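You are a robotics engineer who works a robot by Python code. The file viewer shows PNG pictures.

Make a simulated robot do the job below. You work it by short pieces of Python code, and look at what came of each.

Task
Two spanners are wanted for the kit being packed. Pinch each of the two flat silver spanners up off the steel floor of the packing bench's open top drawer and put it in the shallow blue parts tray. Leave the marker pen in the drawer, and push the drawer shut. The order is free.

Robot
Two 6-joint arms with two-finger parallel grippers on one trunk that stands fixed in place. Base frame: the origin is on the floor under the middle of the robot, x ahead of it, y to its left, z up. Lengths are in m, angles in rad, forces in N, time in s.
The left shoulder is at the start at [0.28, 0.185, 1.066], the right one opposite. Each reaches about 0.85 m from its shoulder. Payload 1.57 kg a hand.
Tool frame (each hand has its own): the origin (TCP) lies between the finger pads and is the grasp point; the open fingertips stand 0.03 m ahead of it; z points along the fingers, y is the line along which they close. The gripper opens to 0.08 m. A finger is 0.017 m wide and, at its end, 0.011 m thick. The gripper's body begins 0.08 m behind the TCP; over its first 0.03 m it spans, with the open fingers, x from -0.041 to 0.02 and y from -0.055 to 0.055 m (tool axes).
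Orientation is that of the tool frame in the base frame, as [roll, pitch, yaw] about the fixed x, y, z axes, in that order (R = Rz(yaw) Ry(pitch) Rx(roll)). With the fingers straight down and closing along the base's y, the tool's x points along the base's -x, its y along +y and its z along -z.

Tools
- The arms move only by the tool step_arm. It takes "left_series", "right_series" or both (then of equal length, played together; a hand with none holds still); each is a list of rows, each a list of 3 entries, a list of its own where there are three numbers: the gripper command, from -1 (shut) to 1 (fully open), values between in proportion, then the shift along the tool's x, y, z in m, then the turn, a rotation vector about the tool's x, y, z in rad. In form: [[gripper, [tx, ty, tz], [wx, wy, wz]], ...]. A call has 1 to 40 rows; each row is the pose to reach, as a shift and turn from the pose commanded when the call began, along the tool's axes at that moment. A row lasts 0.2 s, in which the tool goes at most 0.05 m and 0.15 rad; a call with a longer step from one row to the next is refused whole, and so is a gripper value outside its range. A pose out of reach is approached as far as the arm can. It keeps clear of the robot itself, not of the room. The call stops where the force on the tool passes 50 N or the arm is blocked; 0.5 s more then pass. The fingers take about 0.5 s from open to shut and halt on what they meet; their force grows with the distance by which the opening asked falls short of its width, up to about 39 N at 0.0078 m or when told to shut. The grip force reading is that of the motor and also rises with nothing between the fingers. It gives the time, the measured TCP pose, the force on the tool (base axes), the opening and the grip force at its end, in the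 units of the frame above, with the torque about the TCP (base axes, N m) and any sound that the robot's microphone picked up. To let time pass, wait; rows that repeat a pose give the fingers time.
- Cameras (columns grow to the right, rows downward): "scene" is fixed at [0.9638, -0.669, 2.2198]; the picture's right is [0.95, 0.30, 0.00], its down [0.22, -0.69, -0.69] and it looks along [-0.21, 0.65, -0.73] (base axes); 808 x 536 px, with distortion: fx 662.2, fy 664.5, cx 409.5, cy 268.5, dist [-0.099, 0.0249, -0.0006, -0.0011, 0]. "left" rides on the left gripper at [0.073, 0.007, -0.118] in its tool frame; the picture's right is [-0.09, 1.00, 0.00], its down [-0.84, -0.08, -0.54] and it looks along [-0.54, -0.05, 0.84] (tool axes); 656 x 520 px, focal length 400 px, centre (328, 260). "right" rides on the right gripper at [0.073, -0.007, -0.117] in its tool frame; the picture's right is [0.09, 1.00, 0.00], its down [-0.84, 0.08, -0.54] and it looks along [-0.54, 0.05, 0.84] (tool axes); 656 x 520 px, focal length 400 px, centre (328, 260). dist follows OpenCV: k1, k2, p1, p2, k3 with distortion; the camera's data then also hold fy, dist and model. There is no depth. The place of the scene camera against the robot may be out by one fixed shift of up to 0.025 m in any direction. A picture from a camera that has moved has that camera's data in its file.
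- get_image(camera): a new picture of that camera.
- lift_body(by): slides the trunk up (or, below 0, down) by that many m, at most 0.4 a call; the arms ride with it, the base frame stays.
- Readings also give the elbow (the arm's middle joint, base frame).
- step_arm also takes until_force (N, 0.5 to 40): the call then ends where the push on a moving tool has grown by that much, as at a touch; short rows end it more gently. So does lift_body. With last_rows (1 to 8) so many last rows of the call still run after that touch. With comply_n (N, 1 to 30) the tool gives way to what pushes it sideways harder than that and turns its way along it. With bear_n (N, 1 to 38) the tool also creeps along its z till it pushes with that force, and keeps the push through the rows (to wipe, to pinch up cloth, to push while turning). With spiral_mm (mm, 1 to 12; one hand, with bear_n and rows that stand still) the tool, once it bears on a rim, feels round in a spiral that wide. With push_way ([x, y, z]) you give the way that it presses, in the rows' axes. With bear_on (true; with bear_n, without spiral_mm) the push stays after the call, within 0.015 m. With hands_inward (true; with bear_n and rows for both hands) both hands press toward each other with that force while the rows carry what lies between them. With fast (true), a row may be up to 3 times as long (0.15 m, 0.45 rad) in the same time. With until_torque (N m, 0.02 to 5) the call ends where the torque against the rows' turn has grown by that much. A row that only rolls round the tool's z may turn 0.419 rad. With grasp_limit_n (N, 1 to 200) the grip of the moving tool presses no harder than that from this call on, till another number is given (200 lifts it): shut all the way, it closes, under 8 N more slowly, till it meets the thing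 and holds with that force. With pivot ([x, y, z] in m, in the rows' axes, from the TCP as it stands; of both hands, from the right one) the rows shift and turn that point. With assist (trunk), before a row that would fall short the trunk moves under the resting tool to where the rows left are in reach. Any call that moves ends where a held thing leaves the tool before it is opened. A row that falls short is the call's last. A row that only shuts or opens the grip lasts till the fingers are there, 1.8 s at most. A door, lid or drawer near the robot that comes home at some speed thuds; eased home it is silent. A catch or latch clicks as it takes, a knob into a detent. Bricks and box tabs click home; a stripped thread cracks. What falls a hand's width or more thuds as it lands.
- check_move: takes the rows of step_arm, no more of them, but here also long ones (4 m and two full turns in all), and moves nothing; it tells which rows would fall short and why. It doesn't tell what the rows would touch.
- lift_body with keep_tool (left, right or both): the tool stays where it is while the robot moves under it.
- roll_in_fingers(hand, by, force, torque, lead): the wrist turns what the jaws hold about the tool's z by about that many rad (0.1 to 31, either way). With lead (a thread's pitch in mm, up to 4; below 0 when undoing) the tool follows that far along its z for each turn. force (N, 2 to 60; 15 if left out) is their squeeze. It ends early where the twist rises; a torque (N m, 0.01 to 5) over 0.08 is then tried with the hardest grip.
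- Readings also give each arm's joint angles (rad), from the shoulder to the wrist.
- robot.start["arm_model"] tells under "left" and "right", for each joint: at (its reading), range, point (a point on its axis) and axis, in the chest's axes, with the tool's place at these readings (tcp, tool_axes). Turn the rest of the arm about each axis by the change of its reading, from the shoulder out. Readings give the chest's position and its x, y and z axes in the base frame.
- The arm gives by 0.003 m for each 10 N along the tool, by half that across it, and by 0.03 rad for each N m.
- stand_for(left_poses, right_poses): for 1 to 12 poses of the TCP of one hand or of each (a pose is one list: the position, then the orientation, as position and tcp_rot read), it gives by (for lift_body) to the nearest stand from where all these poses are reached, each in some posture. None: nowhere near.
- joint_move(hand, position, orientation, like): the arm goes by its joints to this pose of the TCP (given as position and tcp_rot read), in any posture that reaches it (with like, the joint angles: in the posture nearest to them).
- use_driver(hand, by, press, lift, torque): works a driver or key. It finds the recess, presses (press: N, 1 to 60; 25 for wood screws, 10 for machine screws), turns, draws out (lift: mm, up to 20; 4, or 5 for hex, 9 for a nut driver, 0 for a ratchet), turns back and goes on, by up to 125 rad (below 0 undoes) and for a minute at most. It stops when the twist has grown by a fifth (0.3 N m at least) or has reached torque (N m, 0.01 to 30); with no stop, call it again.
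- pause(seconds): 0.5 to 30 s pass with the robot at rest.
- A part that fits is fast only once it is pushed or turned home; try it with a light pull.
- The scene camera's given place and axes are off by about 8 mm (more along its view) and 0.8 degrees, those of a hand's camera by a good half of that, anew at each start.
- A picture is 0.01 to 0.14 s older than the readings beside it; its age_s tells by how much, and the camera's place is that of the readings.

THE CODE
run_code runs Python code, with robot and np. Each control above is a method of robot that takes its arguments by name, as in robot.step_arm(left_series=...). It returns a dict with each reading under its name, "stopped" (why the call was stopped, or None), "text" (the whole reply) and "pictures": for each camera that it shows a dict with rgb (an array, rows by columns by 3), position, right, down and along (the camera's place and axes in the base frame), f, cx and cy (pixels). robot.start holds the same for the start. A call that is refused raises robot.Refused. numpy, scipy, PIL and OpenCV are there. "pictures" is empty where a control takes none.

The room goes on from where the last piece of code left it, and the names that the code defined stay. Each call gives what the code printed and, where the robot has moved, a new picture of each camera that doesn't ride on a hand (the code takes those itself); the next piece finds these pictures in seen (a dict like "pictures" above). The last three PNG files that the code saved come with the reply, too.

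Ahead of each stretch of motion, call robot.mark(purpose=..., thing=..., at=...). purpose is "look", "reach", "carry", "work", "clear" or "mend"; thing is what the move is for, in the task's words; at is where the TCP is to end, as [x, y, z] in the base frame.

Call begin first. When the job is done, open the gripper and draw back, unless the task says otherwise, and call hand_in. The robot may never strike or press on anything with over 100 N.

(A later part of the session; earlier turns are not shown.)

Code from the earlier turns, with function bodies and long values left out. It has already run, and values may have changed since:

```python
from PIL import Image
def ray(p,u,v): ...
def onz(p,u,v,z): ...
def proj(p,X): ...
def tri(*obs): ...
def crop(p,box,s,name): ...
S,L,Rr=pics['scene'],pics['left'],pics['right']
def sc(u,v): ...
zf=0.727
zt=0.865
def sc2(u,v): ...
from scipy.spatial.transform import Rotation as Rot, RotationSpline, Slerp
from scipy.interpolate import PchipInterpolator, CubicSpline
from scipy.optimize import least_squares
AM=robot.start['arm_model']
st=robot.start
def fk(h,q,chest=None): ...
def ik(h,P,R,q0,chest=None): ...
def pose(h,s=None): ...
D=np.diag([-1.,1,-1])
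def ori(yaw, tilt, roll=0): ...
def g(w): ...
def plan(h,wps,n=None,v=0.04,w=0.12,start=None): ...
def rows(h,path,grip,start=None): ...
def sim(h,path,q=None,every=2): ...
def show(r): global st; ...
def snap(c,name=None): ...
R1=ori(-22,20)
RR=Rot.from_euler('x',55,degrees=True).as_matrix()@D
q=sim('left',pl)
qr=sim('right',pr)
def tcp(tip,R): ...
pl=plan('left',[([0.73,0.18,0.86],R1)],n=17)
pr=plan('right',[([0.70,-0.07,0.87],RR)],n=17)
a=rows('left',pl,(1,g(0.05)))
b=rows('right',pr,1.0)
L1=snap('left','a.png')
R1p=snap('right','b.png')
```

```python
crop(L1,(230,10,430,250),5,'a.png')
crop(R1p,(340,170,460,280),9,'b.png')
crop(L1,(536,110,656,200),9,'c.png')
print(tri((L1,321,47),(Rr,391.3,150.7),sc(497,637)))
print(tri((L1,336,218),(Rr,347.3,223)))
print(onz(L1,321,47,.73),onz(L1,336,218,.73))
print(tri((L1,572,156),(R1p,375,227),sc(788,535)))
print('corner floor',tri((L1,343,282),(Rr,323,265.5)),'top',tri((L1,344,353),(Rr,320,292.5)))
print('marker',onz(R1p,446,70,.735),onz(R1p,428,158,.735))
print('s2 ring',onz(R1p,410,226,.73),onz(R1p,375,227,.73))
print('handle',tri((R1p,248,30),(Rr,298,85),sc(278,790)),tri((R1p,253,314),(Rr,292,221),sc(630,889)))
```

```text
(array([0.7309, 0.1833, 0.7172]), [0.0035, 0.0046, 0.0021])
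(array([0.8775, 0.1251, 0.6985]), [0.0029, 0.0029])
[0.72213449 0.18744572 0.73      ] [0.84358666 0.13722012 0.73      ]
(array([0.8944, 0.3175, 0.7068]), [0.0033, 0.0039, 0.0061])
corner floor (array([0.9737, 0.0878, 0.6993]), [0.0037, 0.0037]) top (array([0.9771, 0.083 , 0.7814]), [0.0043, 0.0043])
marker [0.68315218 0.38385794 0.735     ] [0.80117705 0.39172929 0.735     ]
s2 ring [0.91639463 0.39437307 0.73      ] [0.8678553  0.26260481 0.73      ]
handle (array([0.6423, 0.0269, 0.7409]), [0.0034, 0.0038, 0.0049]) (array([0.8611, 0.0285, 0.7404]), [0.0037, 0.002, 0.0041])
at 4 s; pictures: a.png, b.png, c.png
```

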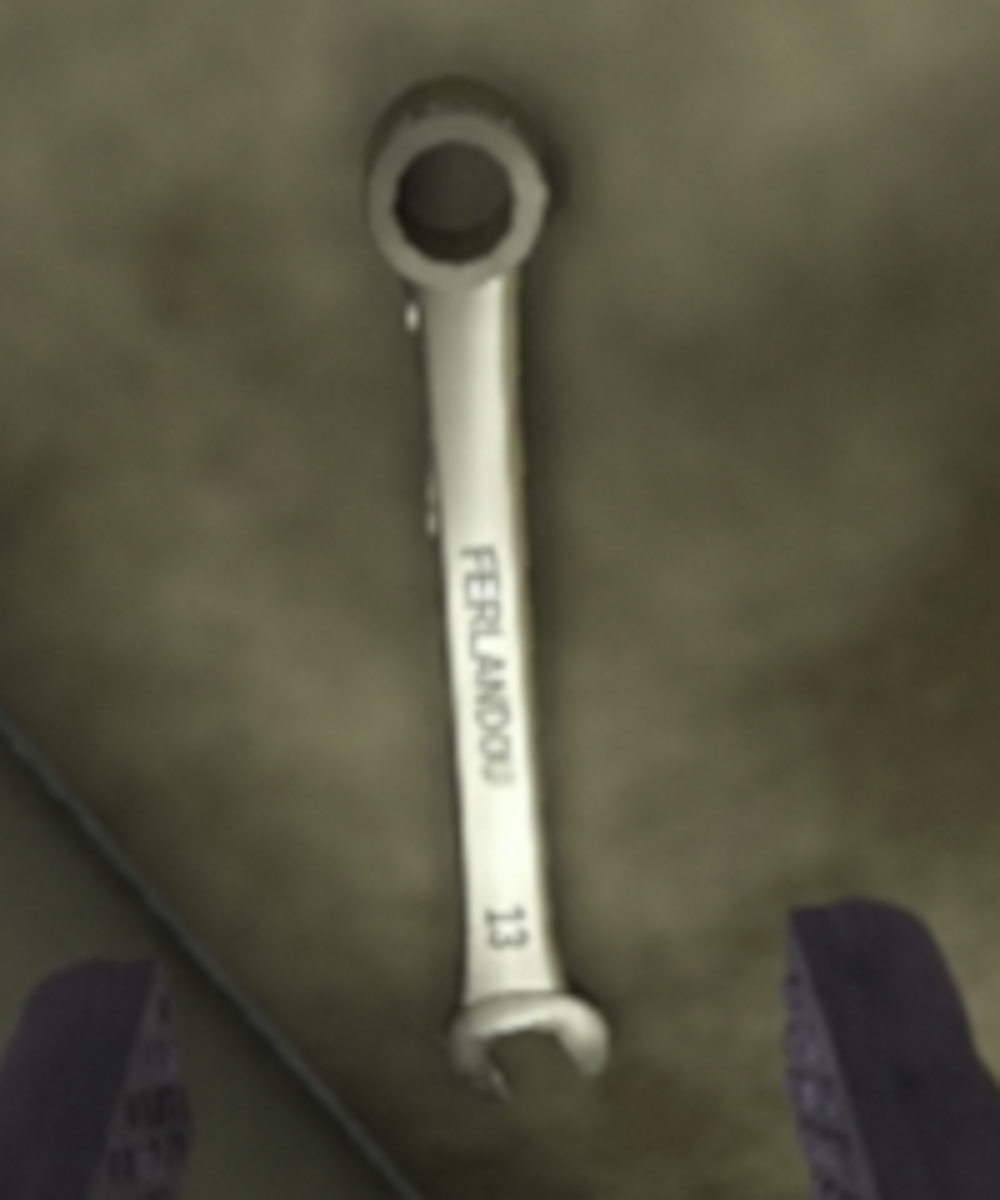

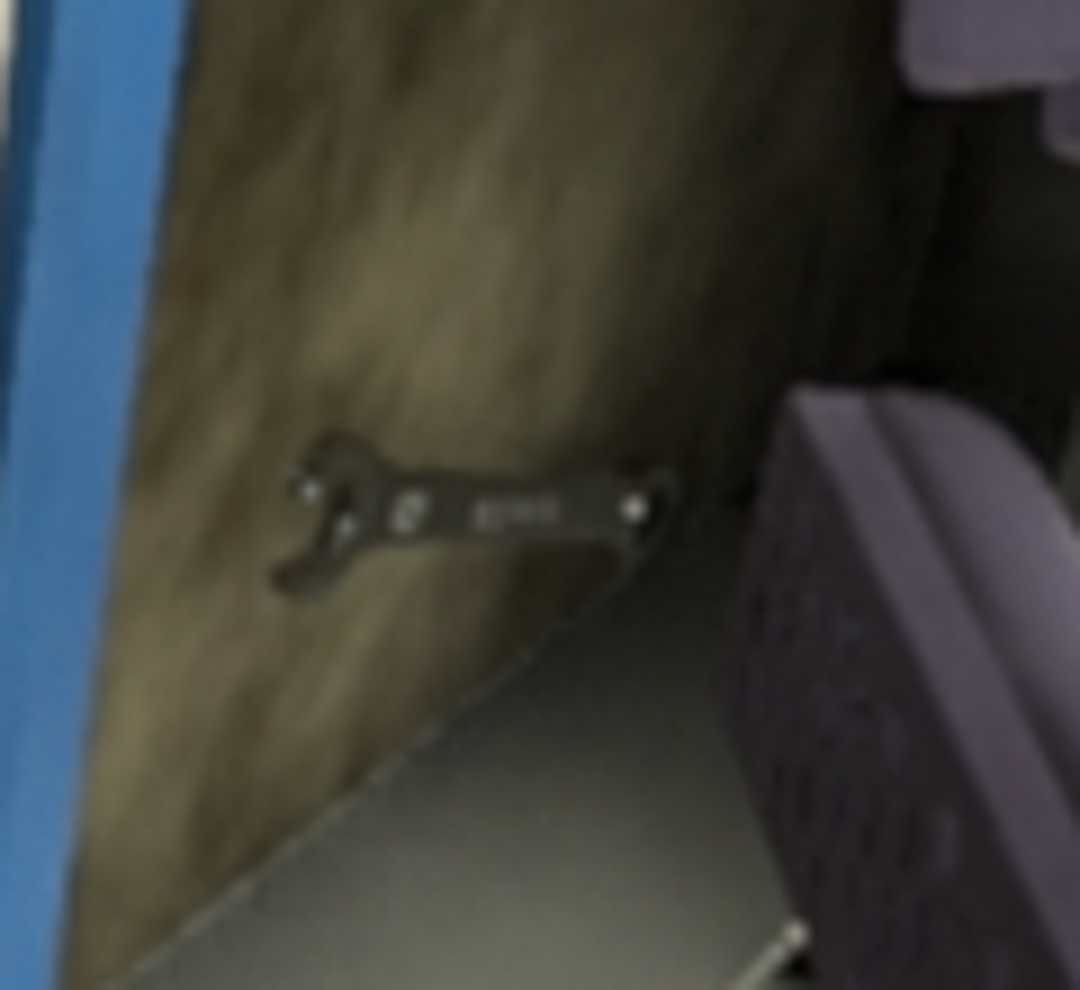

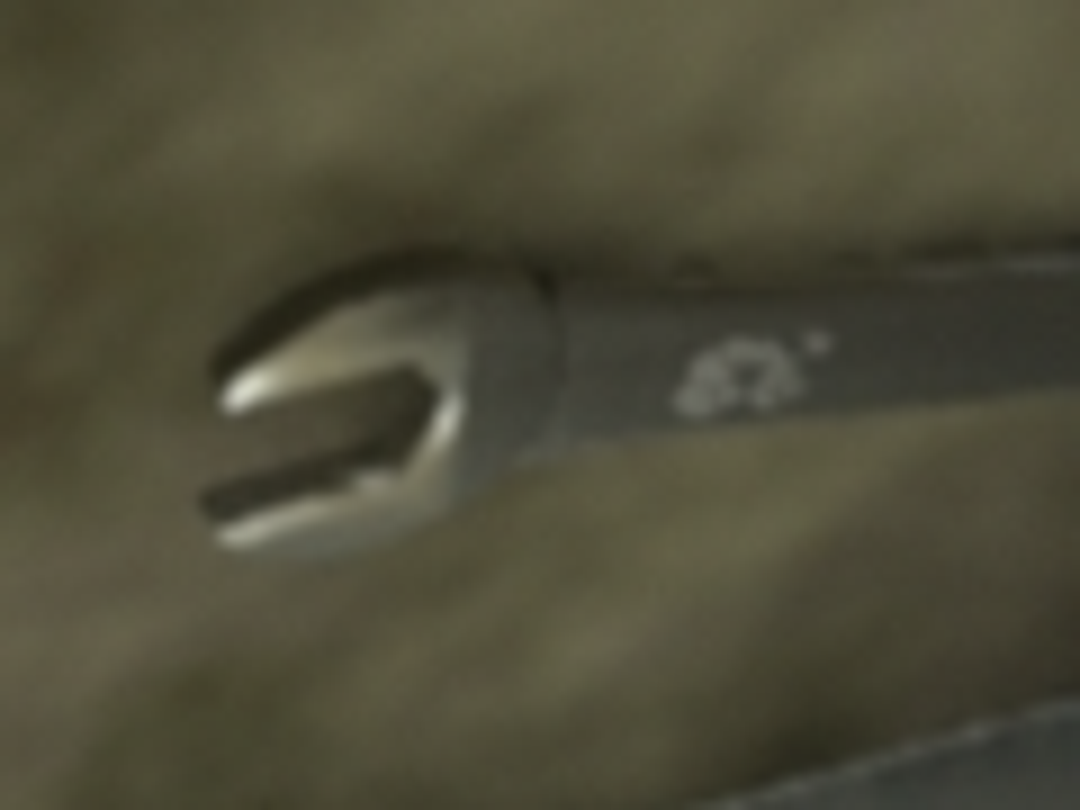

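```python
views={'S':(S,'scene'),'L':(L,'left'),'R':(Rr,'right'),'L1':(L1,'left'),'R1':(R1p,'right')}
def s_(u,v): return sc(u,v)[1:]
obs={
'pentip':{'S':s_(748,172),'L':(364,353),'R':(602.5,260)},
'penend':{'S':s_(543,178),'L':(328,292),'R':(612.5,170),'R1':(558,89)},
'mcap':{'S':s_(974,170),'L':(389,409),'R':(590,338),'R1':(510,250)},
's1ring':{'S':s_(497,637),'R':(391.3,150.7),'L1':(320.6,49.5)},
's1head':{'R':(347.3,223),'L1':(336,220)},
's2head':{'S':s_(788,535),'L1':(576,157),'R1':(375,227)},
'hl':{'R1':(248,30),'R':(298,85),'S':s_(280,790)},
'hr':{'R1':(253,312),'R':(292.5,221),'S':s_(628,889)},
'cfloor':{'L1':(343,282),'R':(323,265.5)},
'ctop':{'L1':(344,353),'R':(320,292.5)},
'tcorner':{'S':s_(1222,458),'R':(452,400),'R1':(442,379)},
'tcornerlow':{'S':s_(1210,490),'R':(447,384),'R1':(422,369)},
'ftr':{'S':s_(863,846),'R':(305.5,301.5),'R1':(320,414),'L1':(338,375)},
'ftl':{'S':s_(100,634),'L':(55,184)},
'trayb':{'S':sc2(643,768)[1:],'L':(578,135)},
'trayt':{'S':sc2(643,655)[1:],'L':(604,149)},
'card1':{'S':s_(481,62),'L':(388,246)},
'card2':{'S':s_(452,141),'L':(334,249)},
}
def adj(p,x):
    B=np.array([p['right'],p['down'],p['along']]).T
    U,_,Vt=np.linalg.svd(B);B=U@Vt
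    B2=B@Rot.from_rotvec(x[3:]).as_matrix()
    q=dict(p);q['position']=np.array(p['position'])+B@x[:3];q['right'],q['down'],q['along']=B2.T
    return q
cams=['scene','left','right']
def BA(extra=None,verbose=True):
    names=list(obs)
    X0=np.array([tri(*[(views[v][0],*uv) for v,uv in obs[n].items()])[0] for n in names])
    def f(x):
        C={c:x[6*i:6*i+6] for i,c in enumerate(cams)};X=dict(zip(names,x[18:].reshape(-1,3)))
        V={v:adj(p,C[c]) for v,(p,c) in views.items()}
        r=[C['scene']/np.array([.014,.014,.018,.01,.01,.01]),C['left']/np.array([.003,.003,.004,.006,.006,.006]),C['right']/np.array([.003,.003,.004,.006,.006,.006])]
        for n in names:
            for v,uv in obs[n].items(): r.append((proj(V[v],X[n])-uv)/0.8)
        if extra: r.append(np.array(extra(X,V)))
        return np.concatenate(r)
    s=least_squares(f,np.r_[np.zeros(18),X0.ravel()],loss='soft_l1',x_scale=0.01)
    C={c:s.x[6*i:6*i+6] for i,c in enumerate(cams)};X=dict(zip(names,s.x[18:].reshape(-1,3)))
    V={v:adj(p,C[c]) for v,(p,c) in views.items()}
    if verbose:
        for c in C: print(c,C[c].round(4))
        for n in names: print(n,X[n].round(4),{v:(proj(V[v],X[n])-uv).round(1).tolist() for v,uv in obs[n].items()})
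    return C,X,V
C,X,V=BA()
P,R=pose('left')
for sx in (.0085,-.0085):
  for sy in (-1,1): print(sx,sy,proj(L1,P+R@[sx,sy*.0493/2,.03]).round(1),proj(V['L1'],P+R@[sx,sy*.0493/2,.03]).round(1),proj(V['R1'],P+R@[sx,sy*.0493/2,.03]).round(1))
crop(L1,(200,170,460,290),5,'a.png')
crop(R1p,(426,100,656,240),6,'b.png')
```

```text
scene [ 0.0027  0.0042  0.0034 -0.0005 -0.0014 -0.0023]
left [ 0.0005 -0.0006 -0.0008 -0.008   0.0052 -0.0061]
right [ 0.0022  0.0001 -0.0008  0.0054  0.0011  0.0001]
pentip [0.8152 0.4855 0.8675] {'S': [0.9, -0.3], 'L': [-0.4, -0.1], 'R': [0.1, -0.2]}
penend [0.6852 0.4374 0.8665] {'S': [0.4, 0.2], 'L': [-0.2, -0.1], 'R': [0.2, -0.0], 'R1': [0.0, 0.0]}
mcap [0.9566 0.5269 0.8744] {'S': [-0.3, -0.5], 'L': [0.4, 0.3], 'R': [-0.3, -0.6], 'R1': [-0.0, 0.3]}
s1ring [0.7319 0.1836 0.7131] {'S': [-0.2, 0.0], 'R': [-0.0, 0.2], 'L1': [-0.0, -0.0]}
s1head [0.8693 0.1281 0.7098] {'R': [-0.1, -0.2], 'L1': [0.1, 0.0]}
s2head [0.8947 0.3189 0.7073] {'S': [0.2, 0.4], 'L1': [-0.1, -0.2], 'R1': [0.5, 0.3]}
hl [0.6411 0.0294 0.7366] {'R1': [-0.0, 0.3], 'R': [-0.1, -1.4], 'S': [0.1, -0.5]}
hr [0.8607 0.031  0.7363] {'R1': [0.1, -0.1], 'R': [-0.2, -0.1], 'S': [0.3, 0.0]}
cfloor [0.965  0.0914 0.7072] {'L1': [0.4, 0.2], 'R': [-0.5, -0.7]}
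ctop [0.9693 0.0861 0.7863] {'L1': [0.6, 0.2], 'R': [-1.3, -1.4]}
tcorner [1.144  0.353  0.8619] {'S': [-0.7, -0.3], 'R': [0.5, 0.1], 'R1': [-0.6, 0.7]}
tcornerlow [1.1443 0.353  0.825 ] {'S': [-0.8, 0.1], 'R': [0.5, 0.5], 'R1': [-0.4, 0.2]}
ftr [0.9891 0.0667 0.7976] {'S': [0.8, 0.7], 'R': [1.3, 1.6], 'R1': [0.3, -0.3], 'L1': [-2.0, -0.2]}
ftl [0.5137 0.0627 0.7976] {'S': [-0.4, 0.0], 'L': [0.1, 0.2]}
trayb [0.4826 0.7474 0.8613] {'S': [0.3, -0.4], 'L': [-0.1, -0.1]}
trayt [0.4818 0.7465 0.9156] {'S': [-0.2, 0.3], 'L': [0.1, 0.1]}
card1 [0.6135 0.5256 0.8662] {'S': [0.1, -0.0], 'L': [-0.0, -0.0]}
card2 [0.6146 0.4521 0.8628] {'S': [-0.4, 0.2], 'L': [0.2, 0.2]}
0.0085 -1 [263.9 199.3] [261.2 197.3] [439.7 158.1]
0.0085 1 [386.2 188.8] [383.2 187.7] [453.1 167. ]
-0.0085 -1 [271.  235.8] [268.2 233.8] [439.3 178.6]
-0.0085 1 [386.7 226.4] [383.5 225.2] [452.7 185.2]
at 4 s; pictures: a.png, b.png
```

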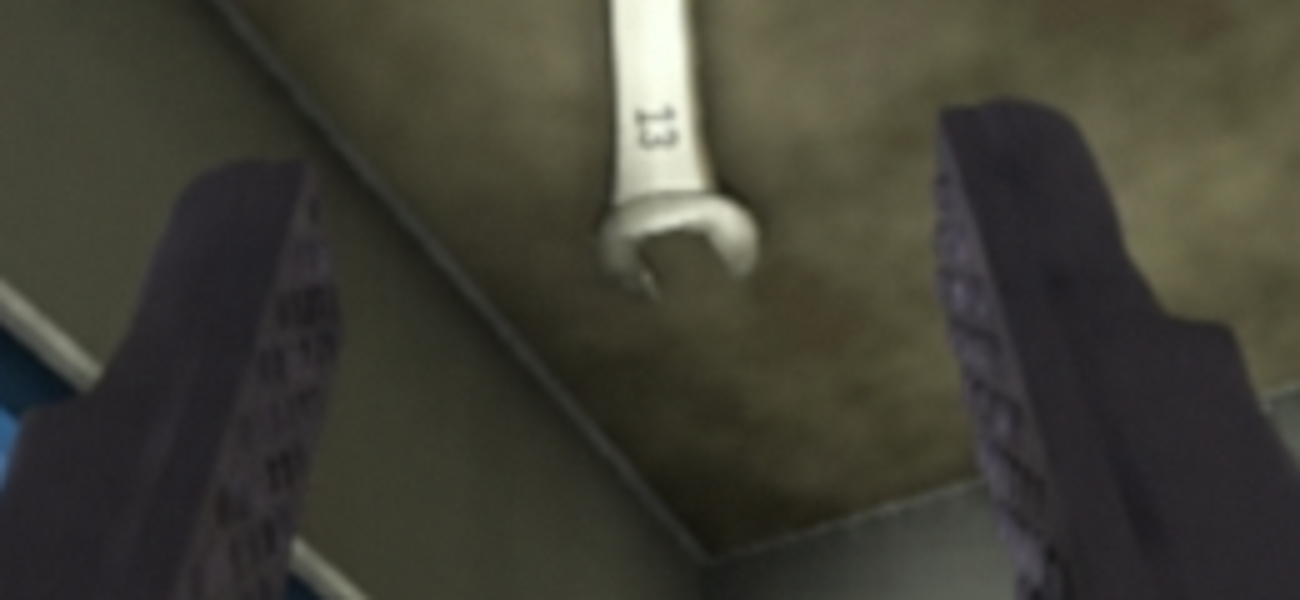

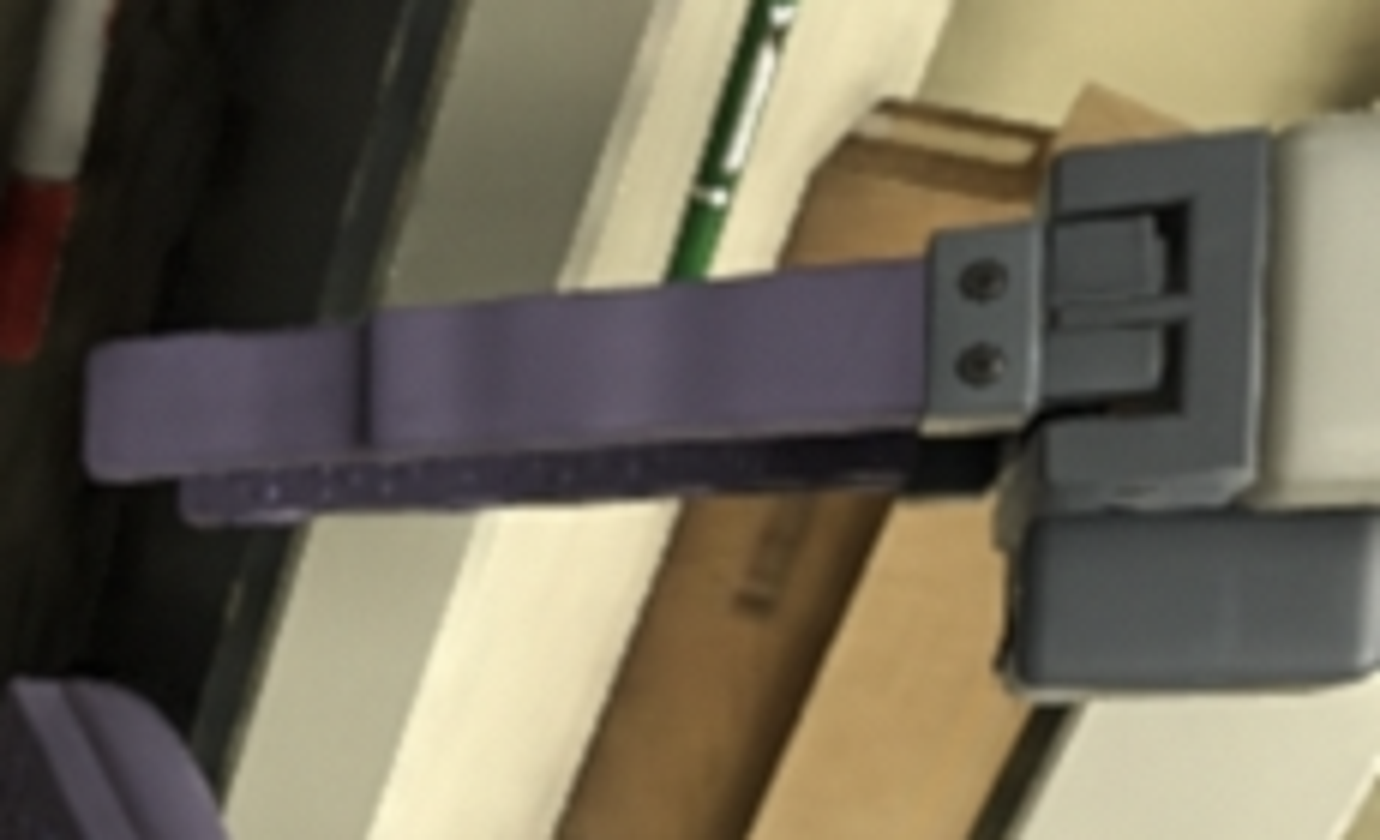

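```python
robot.mark(purpose='reach',thing='flat silver spanner near the drawer front',at=[0.7955,0.1577,0.736])
pl=plan('left',[([0.7955,0.1577,0.753],R1)],n=6)
show(robot.step_arm(left_series=rows('left',pl,(g(0.05),g(0.034)))))
L2=snap('left','a.png'); L2a=adj(L2,C['left'])
print(proj(L2a,X['s1head']),proj(L2a,X['s1ring']),proj(L2a,[.802,.155,.709]))
```

```text
stopped None
clock: 6.4
left_position: [0.7956, 0.1555, 0.7542]
left_tcp_rot: [-3.139, 0.352, 2.757]
left_ft_force: [-1.2, -0.1, -0.2]
left_wrist_torque: [-0.01, -0.02, -0.01]
left_grip_width: 0.034
left_grasp_force: 0.1
left_joint angles: [0.0, 0.988, 0.0, 1.738, 0.986, 0.159, -1.342]
left_elbow: [0.5724, 0.1855, 1.2202]
right_position: [0.7001, -0.0723, 0.8696]
right_tcp_rot: [2.181, -0.005, -3.141]
right_ft_force: [-0.4, -0.2, 0.7]
right_wrist_torque: [0.02, -0.02, 0.0]
right_grip_width: 0.0799
right_grasp_force: 0.0
right_joint angles: [0.168, 0.874, 0.0, 1.843, 1.145, 1.087, -1.091]
right_elbow: [0.5489, -0.231, 1.2489]
left joints allow a turn about the tool's z of: [1.745, -4.363]
trunk travel left (down, up): [-0.661, 0.329]
chest position: [0.2802, 0.001, 1.0655]
chest axes: [[1.0, 0.0, -0.0001], [0.0, 1.0, 0.0], [0.0001, 0.0, 1.0]]
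[335.4192505 271.9456302] [301.28885507 -28.25052985] [324.0849834 174.5589842]
at 6 s; pictures: scene, a.png
```

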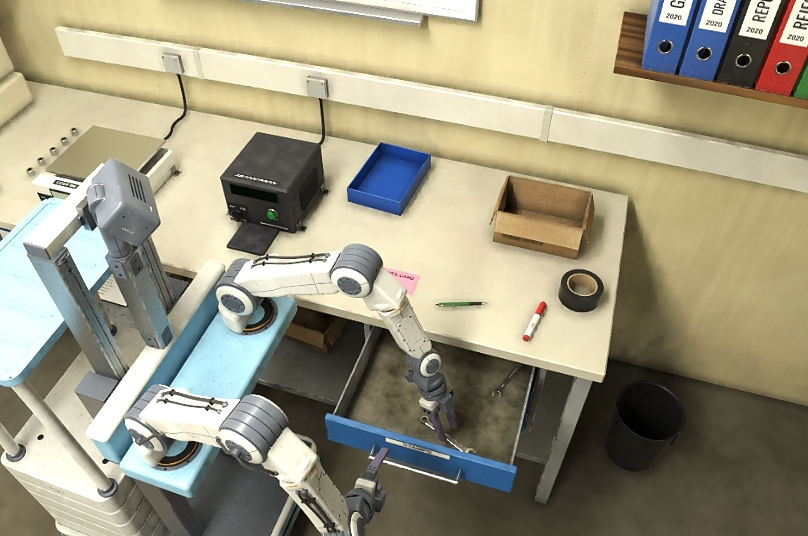

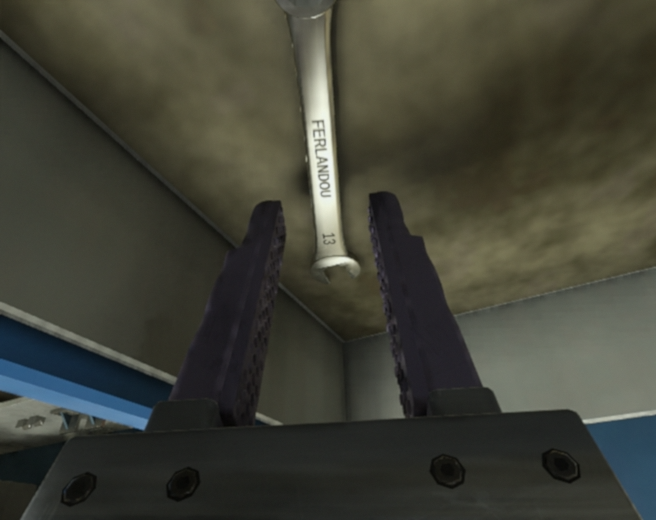

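```python
P,R=pose('left')
path=[(P+[0,0,-d],R) for d in [.005,.010,.013,.015,.017,.019,.021,.023,.025,.027,.029]]
show(robot.step_arm(left_series=rows('left',path,g(0.034)),until_force=3))
L3=snap('left','a.png')
```

```text
stopped stopped in row 10 (left hand): the force on the tool changed by as much as was asked; the commanded pose now lies on the row's line, as far along as the tool got
clock: 8.9
left_position: [0.7964, 0.1568, 0.7304]
left_tcp_rot: [-3.139, 0.352, 2.757]
left_ft_force: [-0.2, 0.8, 1.6]
left_wrist_torque: [0.02, 0.01, 0.02]
left_grip_width: 0.034
left_grasp_force: 0.1
left_joint angles: [0.002, 1.047, 0.0, 1.712, 1.185, 0.141, -1.546]
left_elbow: [0.5825, 0.1875, 1.202]
right_position: [0.7, -0.0723, 0.8695]
right_tcp_rot: [2.181, -0.005, -3.141]
right_ft_force: [0.5, -0.9, -0.1]
right_wrist_torque: [0.03, 0.01, 0.01]
right_grip_width: 0.0799
right_grasp_force: 0.0
right_joint angles: [0.168, 0.874, 0.0, 1.843, 1.145, 1.087, -1.091]
right_elbow: [0.5489, -0.231, 1.2489]
left joints allow a turn about the tool's z of: [1.571, -4.538]
trunk travel left (down, up): [-0.662, 0.328]
chest position: [0.2802, 0.001, 1.0655]
chest axes: [[1.0, 0.0, -0.0001], [0.0, 1.0, 0.0], [0.0001, 0.0, 1.0]]
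stopped in row 10 (left hand): the force on the tool changed by as much as was asked; the commanded pose now lies on the row's line, as far along as the tool got
at 9 s; pictures: scene, a.png
```

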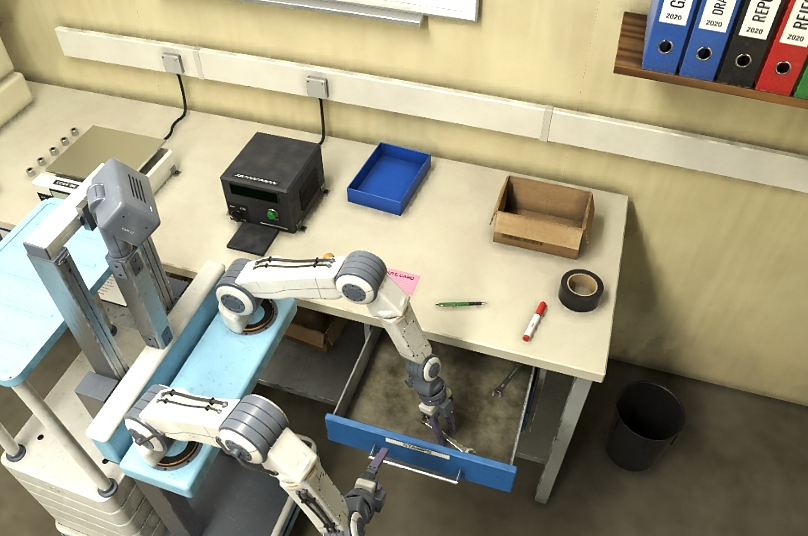

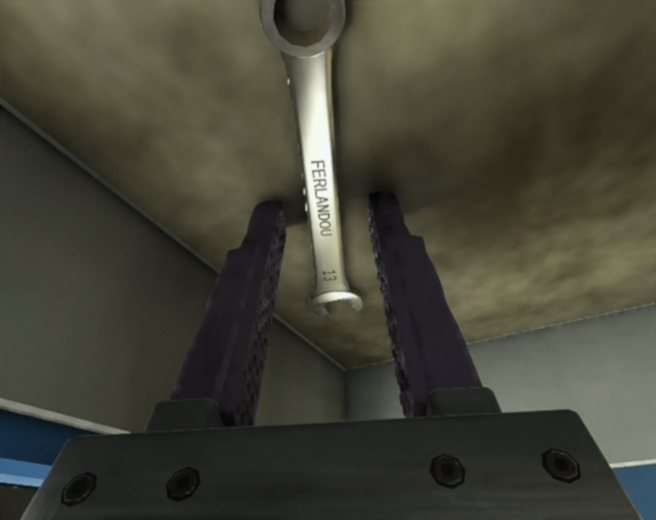

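```python
show(robot.step_arm(left_series=[[g(0.018),[0,0,0],[0,0,0]],[-1,[0,0,0],[0,0,0]]]))
L4=snap('left','a.png')
```

```text
stopped None
clock: 10.3
left_position: [0.7964, 0.1569, 0.7304]
left_tcp_rot: [-3.141, 0.352, 2.757]
left_ft_force: [0.2, 0.4, 1.4]
left_mean force: [-0.08, 0.28, 0.65]
left_wrist_torque: [0.03, -0.01, -0.01]
left_grip_width: 0.0124
left_grasp_force: 39.0
left_joint angles: [0.002, 1.049, 0.0, 1.712, 1.183, 0.141, -1.545]
left_elbow: [0.5825, 0.1875, 1.202]
right_position: [0.7, -0.0722, 0.8696]
right_tcp_rot: [2.181, -0.005, -3.141]
right_ft_force: [0.8, 0.8, 1.0]
right_mean force: [0.23, -0.05, -0.1]
right_wrist_torque: [-0.02, 0.01, 0.01]
right_grip_width: 0.0799
right_grasp_force: 0.0
right_joint angles: [0.168, 0.874, 0.0, 1.843, 1.145, 1.087, -1.091]
right_elbow: [0.5489, -0.231, 1.2489]
left joints allow a turn about the tool's z of: [1.571, -4.538]
trunk travel left (down, up): [-0.662, 0.328]
chest position: [0.2802, 0.001, 1.0655]
chest axes: [[1.0, 0.0, -0.0001], [0.0, 1.0, 0.0], [0.0001, 0.0, 1.0]]
at 10 s; pictures: scene, a.png
```

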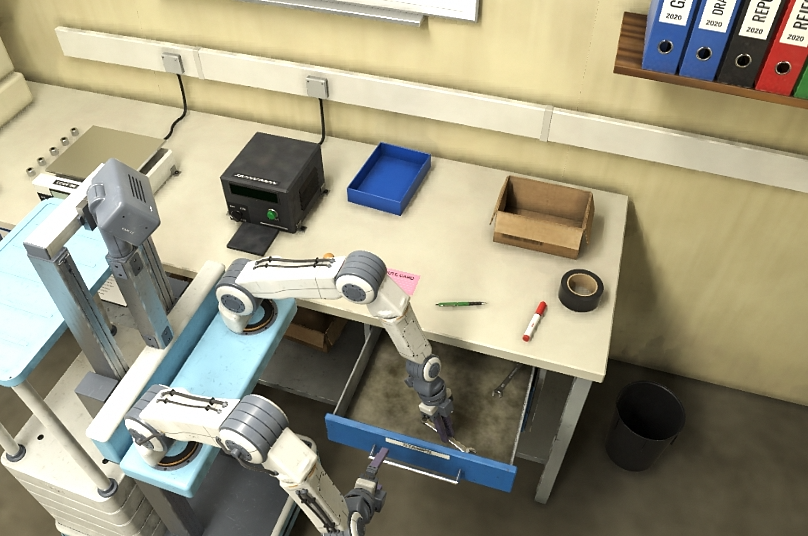

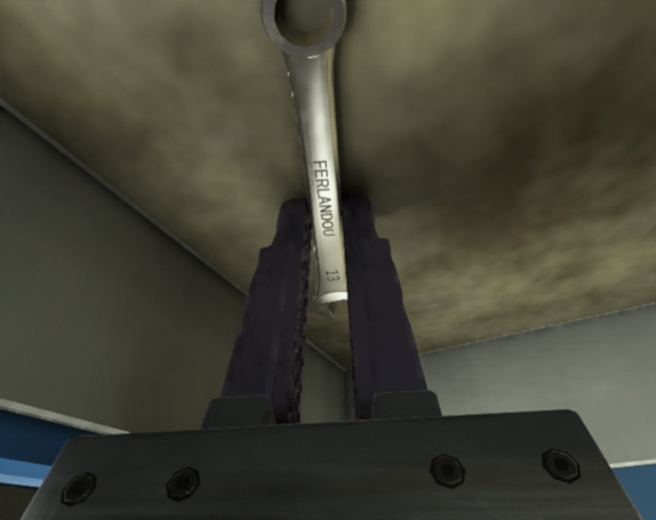

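```python
G1=pose('left')
robot.mark(purpose='carry',thing='first spanner to the blue parts tray',at=[0.44,0.853,0.897])
P,R=pose('left')
path=[(P+[-0.15*d*d/0.1,0.15*d*d/0.1,d],R) for d in [.005,.018,.04,.065,.08]]
show(robot.step_arm(left_series=rows('left',path,-1)))
L5=snap('left','a.png'); R5=snap('right','b.png')
```

```text
stopped None
clock: 11.9
left_position: [0.7857, 0.1664, 0.8127]
left_tcp_rot: [-3.14, 0.35, 2.756]
left_ft_force: [-0.4, 0.1, -0.6]
left_wrist_torque: [0.0, 0.02, -0.03]
left_grip_width: 0.0124
left_grasp_force: 39.2
left_joint angles: [0.024, 0.824, 0.0, 1.826, 0.695, 0.218, -1.07]
left_elbow: [0.5438, 0.1905, 1.2619]
right_position: [0.7001, -0.0723, 0.8695]
right_tcp_rot: [2.181, -0.005, -3.139]
right_ft_force: [0.1, -0.5, 1.4]
right_wrist_torque: [0.02, 0.01, -0.01]
right_grip_width: 0.0799
right_grasp_force: 0.1
right_joint angles: [0.168, 0.874, 0.0, 1.843, 1.145, 1.087, -1.091]
right_elbow: [0.5489, -0.231, 1.2489]
left joints allow a turn about the tool's z of: [1.92, -4.014]
trunk travel left (down, up): [-0.662, 0.328]
chest position: [0.2803, 0.001, 1.0655]
chest axes: [[1.0, 0.0, -0.0001], [0.0, 1.0, 0.0], [0.0001, 0.0, 1.0]]
at 12 s; pictures: scene, a.png, b.png
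```

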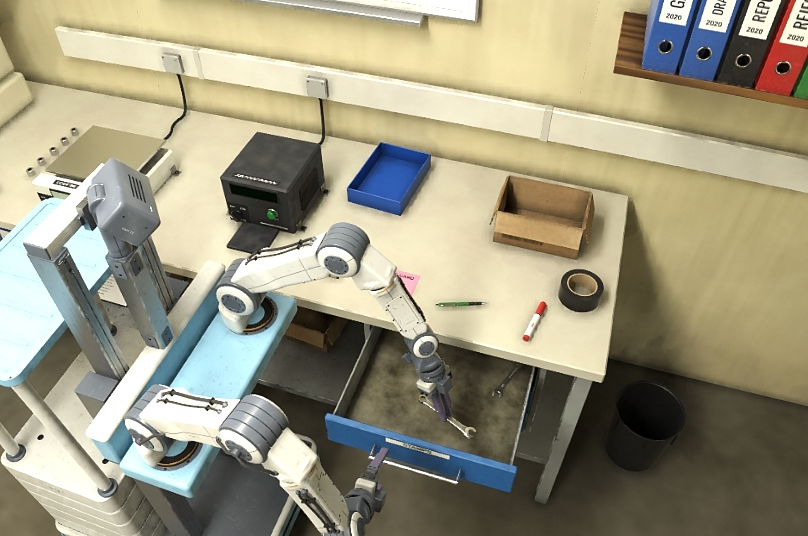

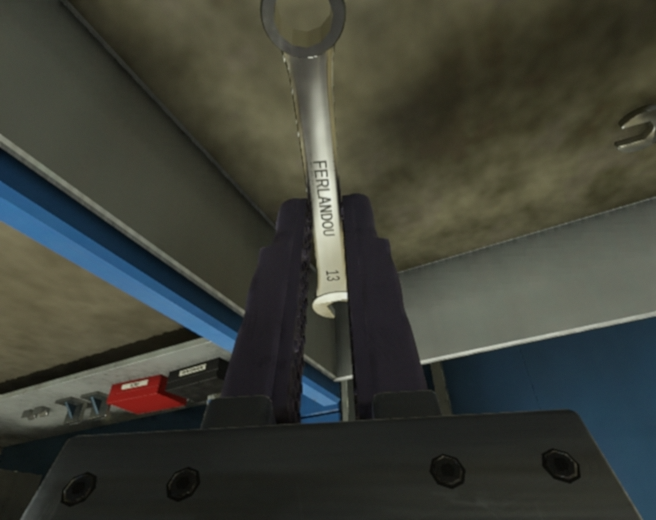

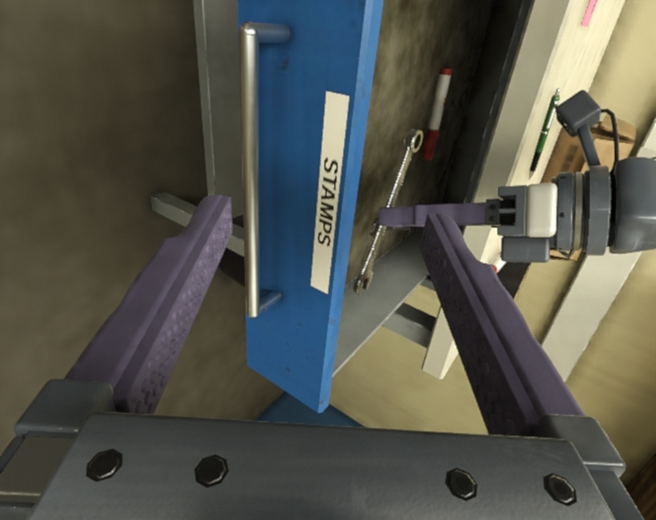

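```python
Sa=V['S']
tc=[onz(Sa,*sc2(u,v)[1:],0.9156) for u,v in [(220,545),(643,655),(886,275),(487,177)]]
print(np.round(tc,3))
pl=plan('left',[([0.775,0.215,0.95],ori(-8,20)),([0.725,0.45,1.02],ori(30,20)),([0.58,0.70,1.02],ori(65,20)),([0.435,0.848,0.985],ori(85,21.5))],v=0.038,w=0.11)
q=sim('left',pl,every=3)
a=rows('left',pl,-1)
t=robot.check_move(left_series=a)['text'];print(t)
if 'every row' in t:
    show(robot.step_arm(left_series=a))
    L6=snap('left','a.png')
crop(R5,(340,70,656,310),4,'b.png')
```

```text
[[0.308 0.759 0.916]
 [0.482 0.748 0.916]
 [0.502 0.999 0.916]
 [0.326 1.012 0.916]]
0 [0.785 0.168 0.824] [ 0.02  0.79  0.    1.83  0.61  0.23 -0.97] 0.0 elb [0.54 0.19 1.27] wr [0.71 0.2  1.04]
3 [0.778 0.199 0.929] [ 0.07  0.54  0.    1.85  0.22  0.42 -0.45] 0.0 elb [0.48 0.2  1.33] wr [0.7  0.21 1.14]
6 [0.764 0.271 0.983] [ 0.19  0.42  0.    1.83  0.08  0.54 -0.19] 0.0 elb [0.44 0.22 1.35] wr [0.69 0.27 1.19]
9 [0.741 0.389 1.015] [ 0.43  0.41  0.    1.73  0.03  0.65 -0.09] 0.0 elb [0.43 0.25 1.35] wr [0.67 0.36 1.23]
12 [0.707 0.496 1.02 ] [ 0.63  0.47  0.    1.61 -0.    0.71  0.01] 0.0 elb [0.43 0.29 1.34] wr [0.65 0.45 1.23]
15 [0.653 0.596 1.02 ] [ 0.83  0.54  0.    1.48 -0.02  0.76  0.05] 0.0 elb [0.42 0.33 1.33] wr [0.6  0.54 1.23]
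18 [0.588 0.689 1.02 ] [ 1.01  0.66  0.    1.28 -0.04  0.85  0.12] 0.0 elb [0.4  0.38 1.3 ] wr [0.55 0.62 1.23]
21 [0.517 0.773 1.01 ] [ 1.17  0.82  0.    1.03 -0.06  0.94  0.15] 0.0 elb [0.38 0.43 1.26] wr [0.5  0.7  1.22]
24 [0.442 0.842 0.987] [ 1.31  1.04  0.    0.67 -0.07  1.06  0.18] 0.0 elb [0.36 0.48 1.2 ] wr [0.43 0.76 1.2 ]
25 [0.435 0.848 0.985] [ 1.32  1.07  0.    0.62 -0.07  1.08  0.18] 0.0 elb [0.36 0.48 1.19] wr [0.43 0.77 1.19]
every row is in reach
stopped None
clock: 17.6
left_position: [0.433, 0.848, 0.984]
left_tcp_rot: [3.14, 0.372, -1.66]
left_ft_force: [0.6, -0.1, -0.3]
left_wrist_torque: [0.02, 0.01, 0.01]
left_grip_width: 0.0124
left_grasp_force: 39.4
left_joint angles: [1.325, 1.066, 0.0, 0.625, -0.066, 1.08, 0.178]
left_elbow: [0.354, 0.4812, 1.1942]
right_position: [0.7001, -0.0722, 0.8696]
right_tcp_rot: [2.181, -0.005, -3.141]
right_ft_force: [-0.2, -0.1, 1.0]
right_wrist_torque: [0.01, 0.0, -0.01]
right_grip_width: 0.0799
right_grasp_force: 0.0
right_joint angles: [0.168, 0.874, 0.0, 1.843, 1.145, 1.087, -1.091]
right_elbow: [0.5489, -0.231, 1.2489]
left joints allow a turn about the tool's z of: [3.142, -2.793]
trunk travel left (down, up): [-0.662, 0.328]
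chest position: [0.2802, 0.0011, 1.0655]
chest axes: [[1.0, 0.0, -0.0001], [0.0, 1.0, -0.0001], [0.0001, 0.0001, 1.0]]
at 18 s; pictures: scene, a.png, b.png
```

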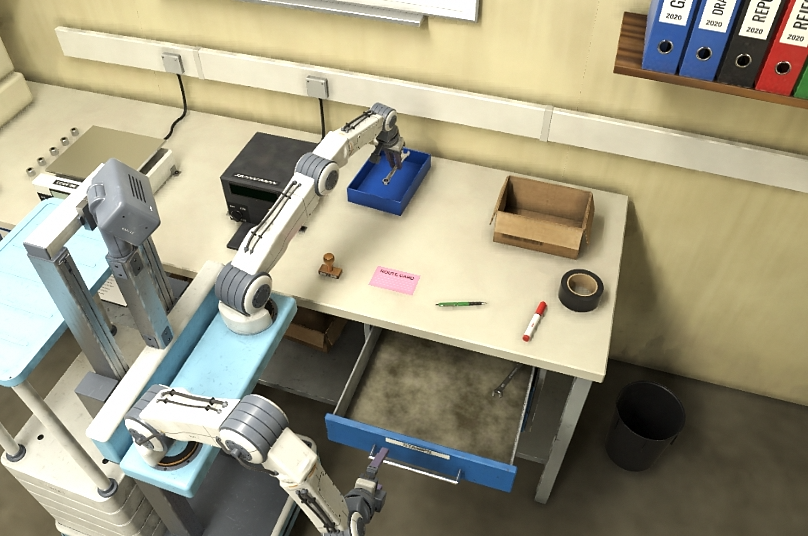

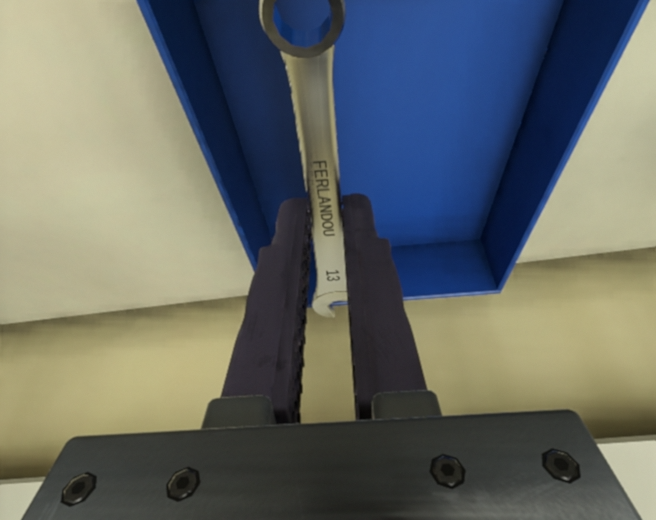

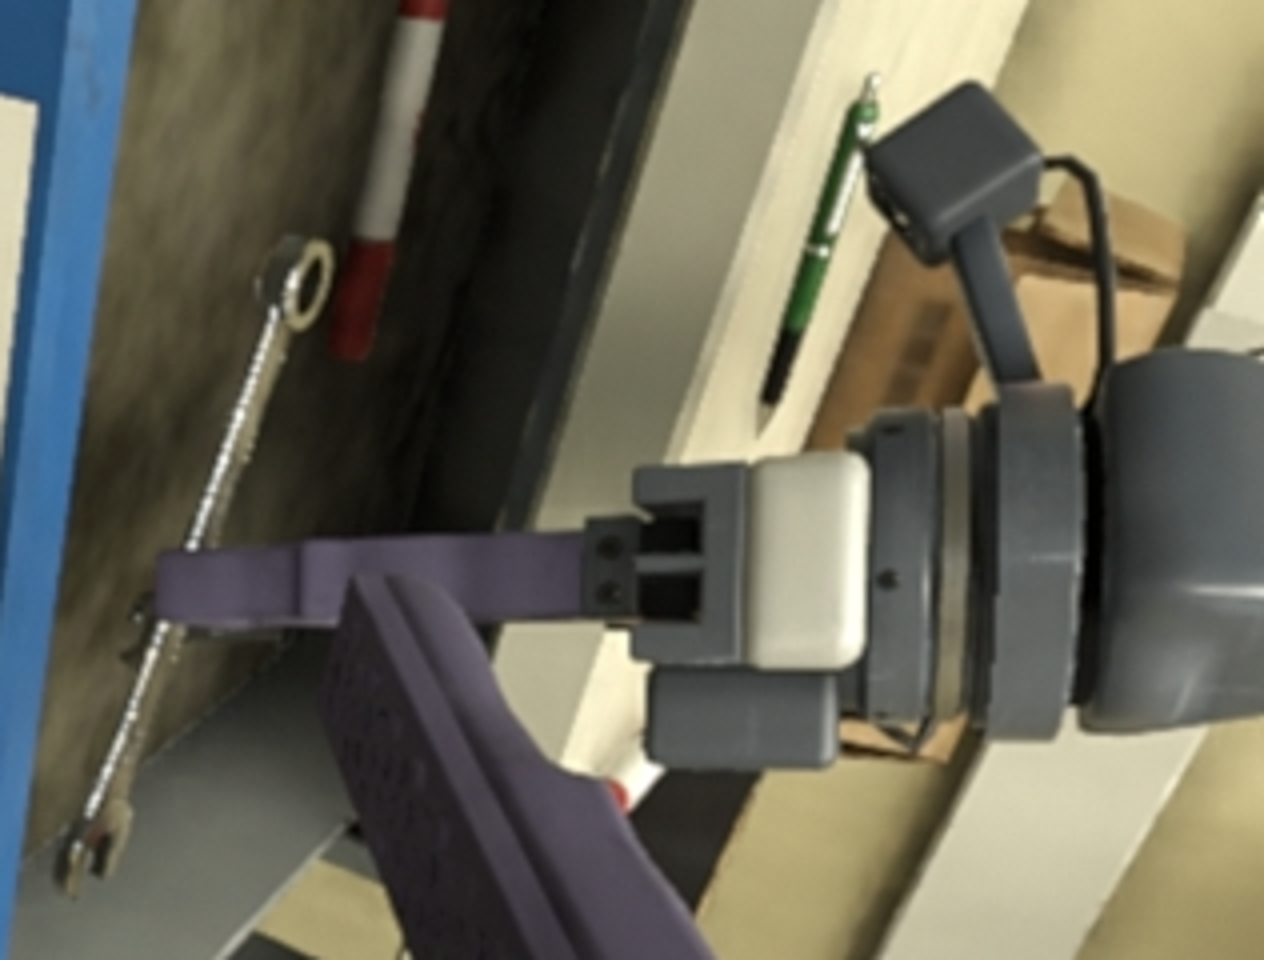

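```python
L6a=adj(L6,C['left'])
print('far-left top',tri((L6a,500,292),(Sa,*sc2(487,177)[1:])),'floor',tri((L6a,481,239),(Sa,*sc2(497,280)[1:])))
print(onz(L6a,139,0,.914),onz(L6a,253,268,.914),onz(L6a,648,0,.914))
Rp=ori(85,20.2)
pl=plan('left',[([0.436,0.854,0.912],Rp)],n=4)
show(robot.step_arm(left_series=rows('left',pl,-1)))
if not st['stopped']:
    P,R=pose('left')
    path=[(P+[0,0,-d],R) for d in np.r_[.004,.008,np.arange(.010,.032,.002)]]
    show(robot.step_arm(left_series=rows('left',path,-1),until_force=2.5))
L7=snap('left','a.png')
crop(snap('scene'),(320,90,470,240),6,'b.png')
```

```text
far-left top (array([0.3302, 1.001 , 0.924 ]), [0.0002, 0.0002]) floor (array([0.3341, 0.9957, 0.8779]), [0.0017, 0.0017])
[0.48419165 0.78508963 0.914     ] [0.4973551  0.94829021 0.914     ] [0.30889376 0.81680422 0.914     ]
stopped None
clock: 18.8
left_position: [0.4375, 0.8531, 0.9147]
left_tcp_rot: [-3.139, 0.36, -1.657]
left_ft_force: [0.5, 0.1, -1.7]
left_wrist_torque: [0.0, 0.01, -0.01]
left_grip_width: 0.0124
left_grasp_force: 38.3
left_joint angles: [1.323, 1.173, 0.0, 0.646, -0.065, 0.969, 0.188]
left_elbow: [0.3574, 0.4925, 1.1606]
right_position: [0.7001, -0.0722, 0.8697]
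right_tcp_rot: [2.181, -0.005, -3.141]
right_ft_force: [-0.8, 0.4, -0.4]
right_wrist_torque: [0.0, 0.02, -0.02]
right_grip_width: 0.0799
right_grasp_force: 0.0
right_joint angles: [0.168, 0.874, 0.0, 1.843, 1.145, 1.087, -1.091]
right_elbow: [0.5489, -0.231, 1.2489]
left joints allow a turn about the tool's z of: [3.142, -2.793]
trunk travel left (down, up): [-0.662, 0.328]
chest position: [0.2802, 0.0011, 1.0655]
chest axes: [[1.0, 0.0, -0.0001], [0.0, 1.0, -0.0001], [0.0001, 0.0001, 1.0]]
stopped stopped in row 9 (left hand): the force on the tool changed by as much as was asked; the commanded pose now lies on the row's line, as far along as the tool got
clock: 21.2
left_position: [0.4381, 0.8545, 0.8962]
left_tcp_rot: [-3.14, 0.359, -1.659]
left_ft_force: [-0.1, 0.9, 1.3]
left_wrist_torque: [-0.05, 0.03, 0.02]
left_grip_width: 0.0124
left_grasp_force: 39.0
left_joint angles: [1.321, 1.201, 0.0, 0.649, -0.066, 0.939, 0.192]
left_elbow: [0.3606, 0.4954, 1.1541]
right_position: [0.7, -0.0722, 0.8695]
right_tcp_rot: [2.181, -0.005, -3.141]
right_ft_force: [-0.6, -0.5, -0.1]
right_wrist_torque: [-0.02, 0.01, 0.02]
right_grip_width: 0.0799
right_grasp_force: 0.1
right_joint angles: [0.168, 0.876, 0.0, 1.843, 1.145, 1.087, -1.091]
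right_elbow: [0.5489, -0.231, 1.2489]
left joints allow a turn about the tool's z of: [3.142, -2.793]
trunk travel left (down, up): [-0.661, 0.329]
chest position: [0.2802, 0.0011, 1.0655]
chest axes: [[1.0, 0.0, -0.0001], [0.0, 1.0, -0.0001], [0.0001, 0.0001, 1.0]]
stopped in row 9 (left hand): the force on the tool changed by as much as was asked; the commanded pose now lies on the row's line, as far along as the tool got
at 21 s; pictures: scene, a.png, b.png
```

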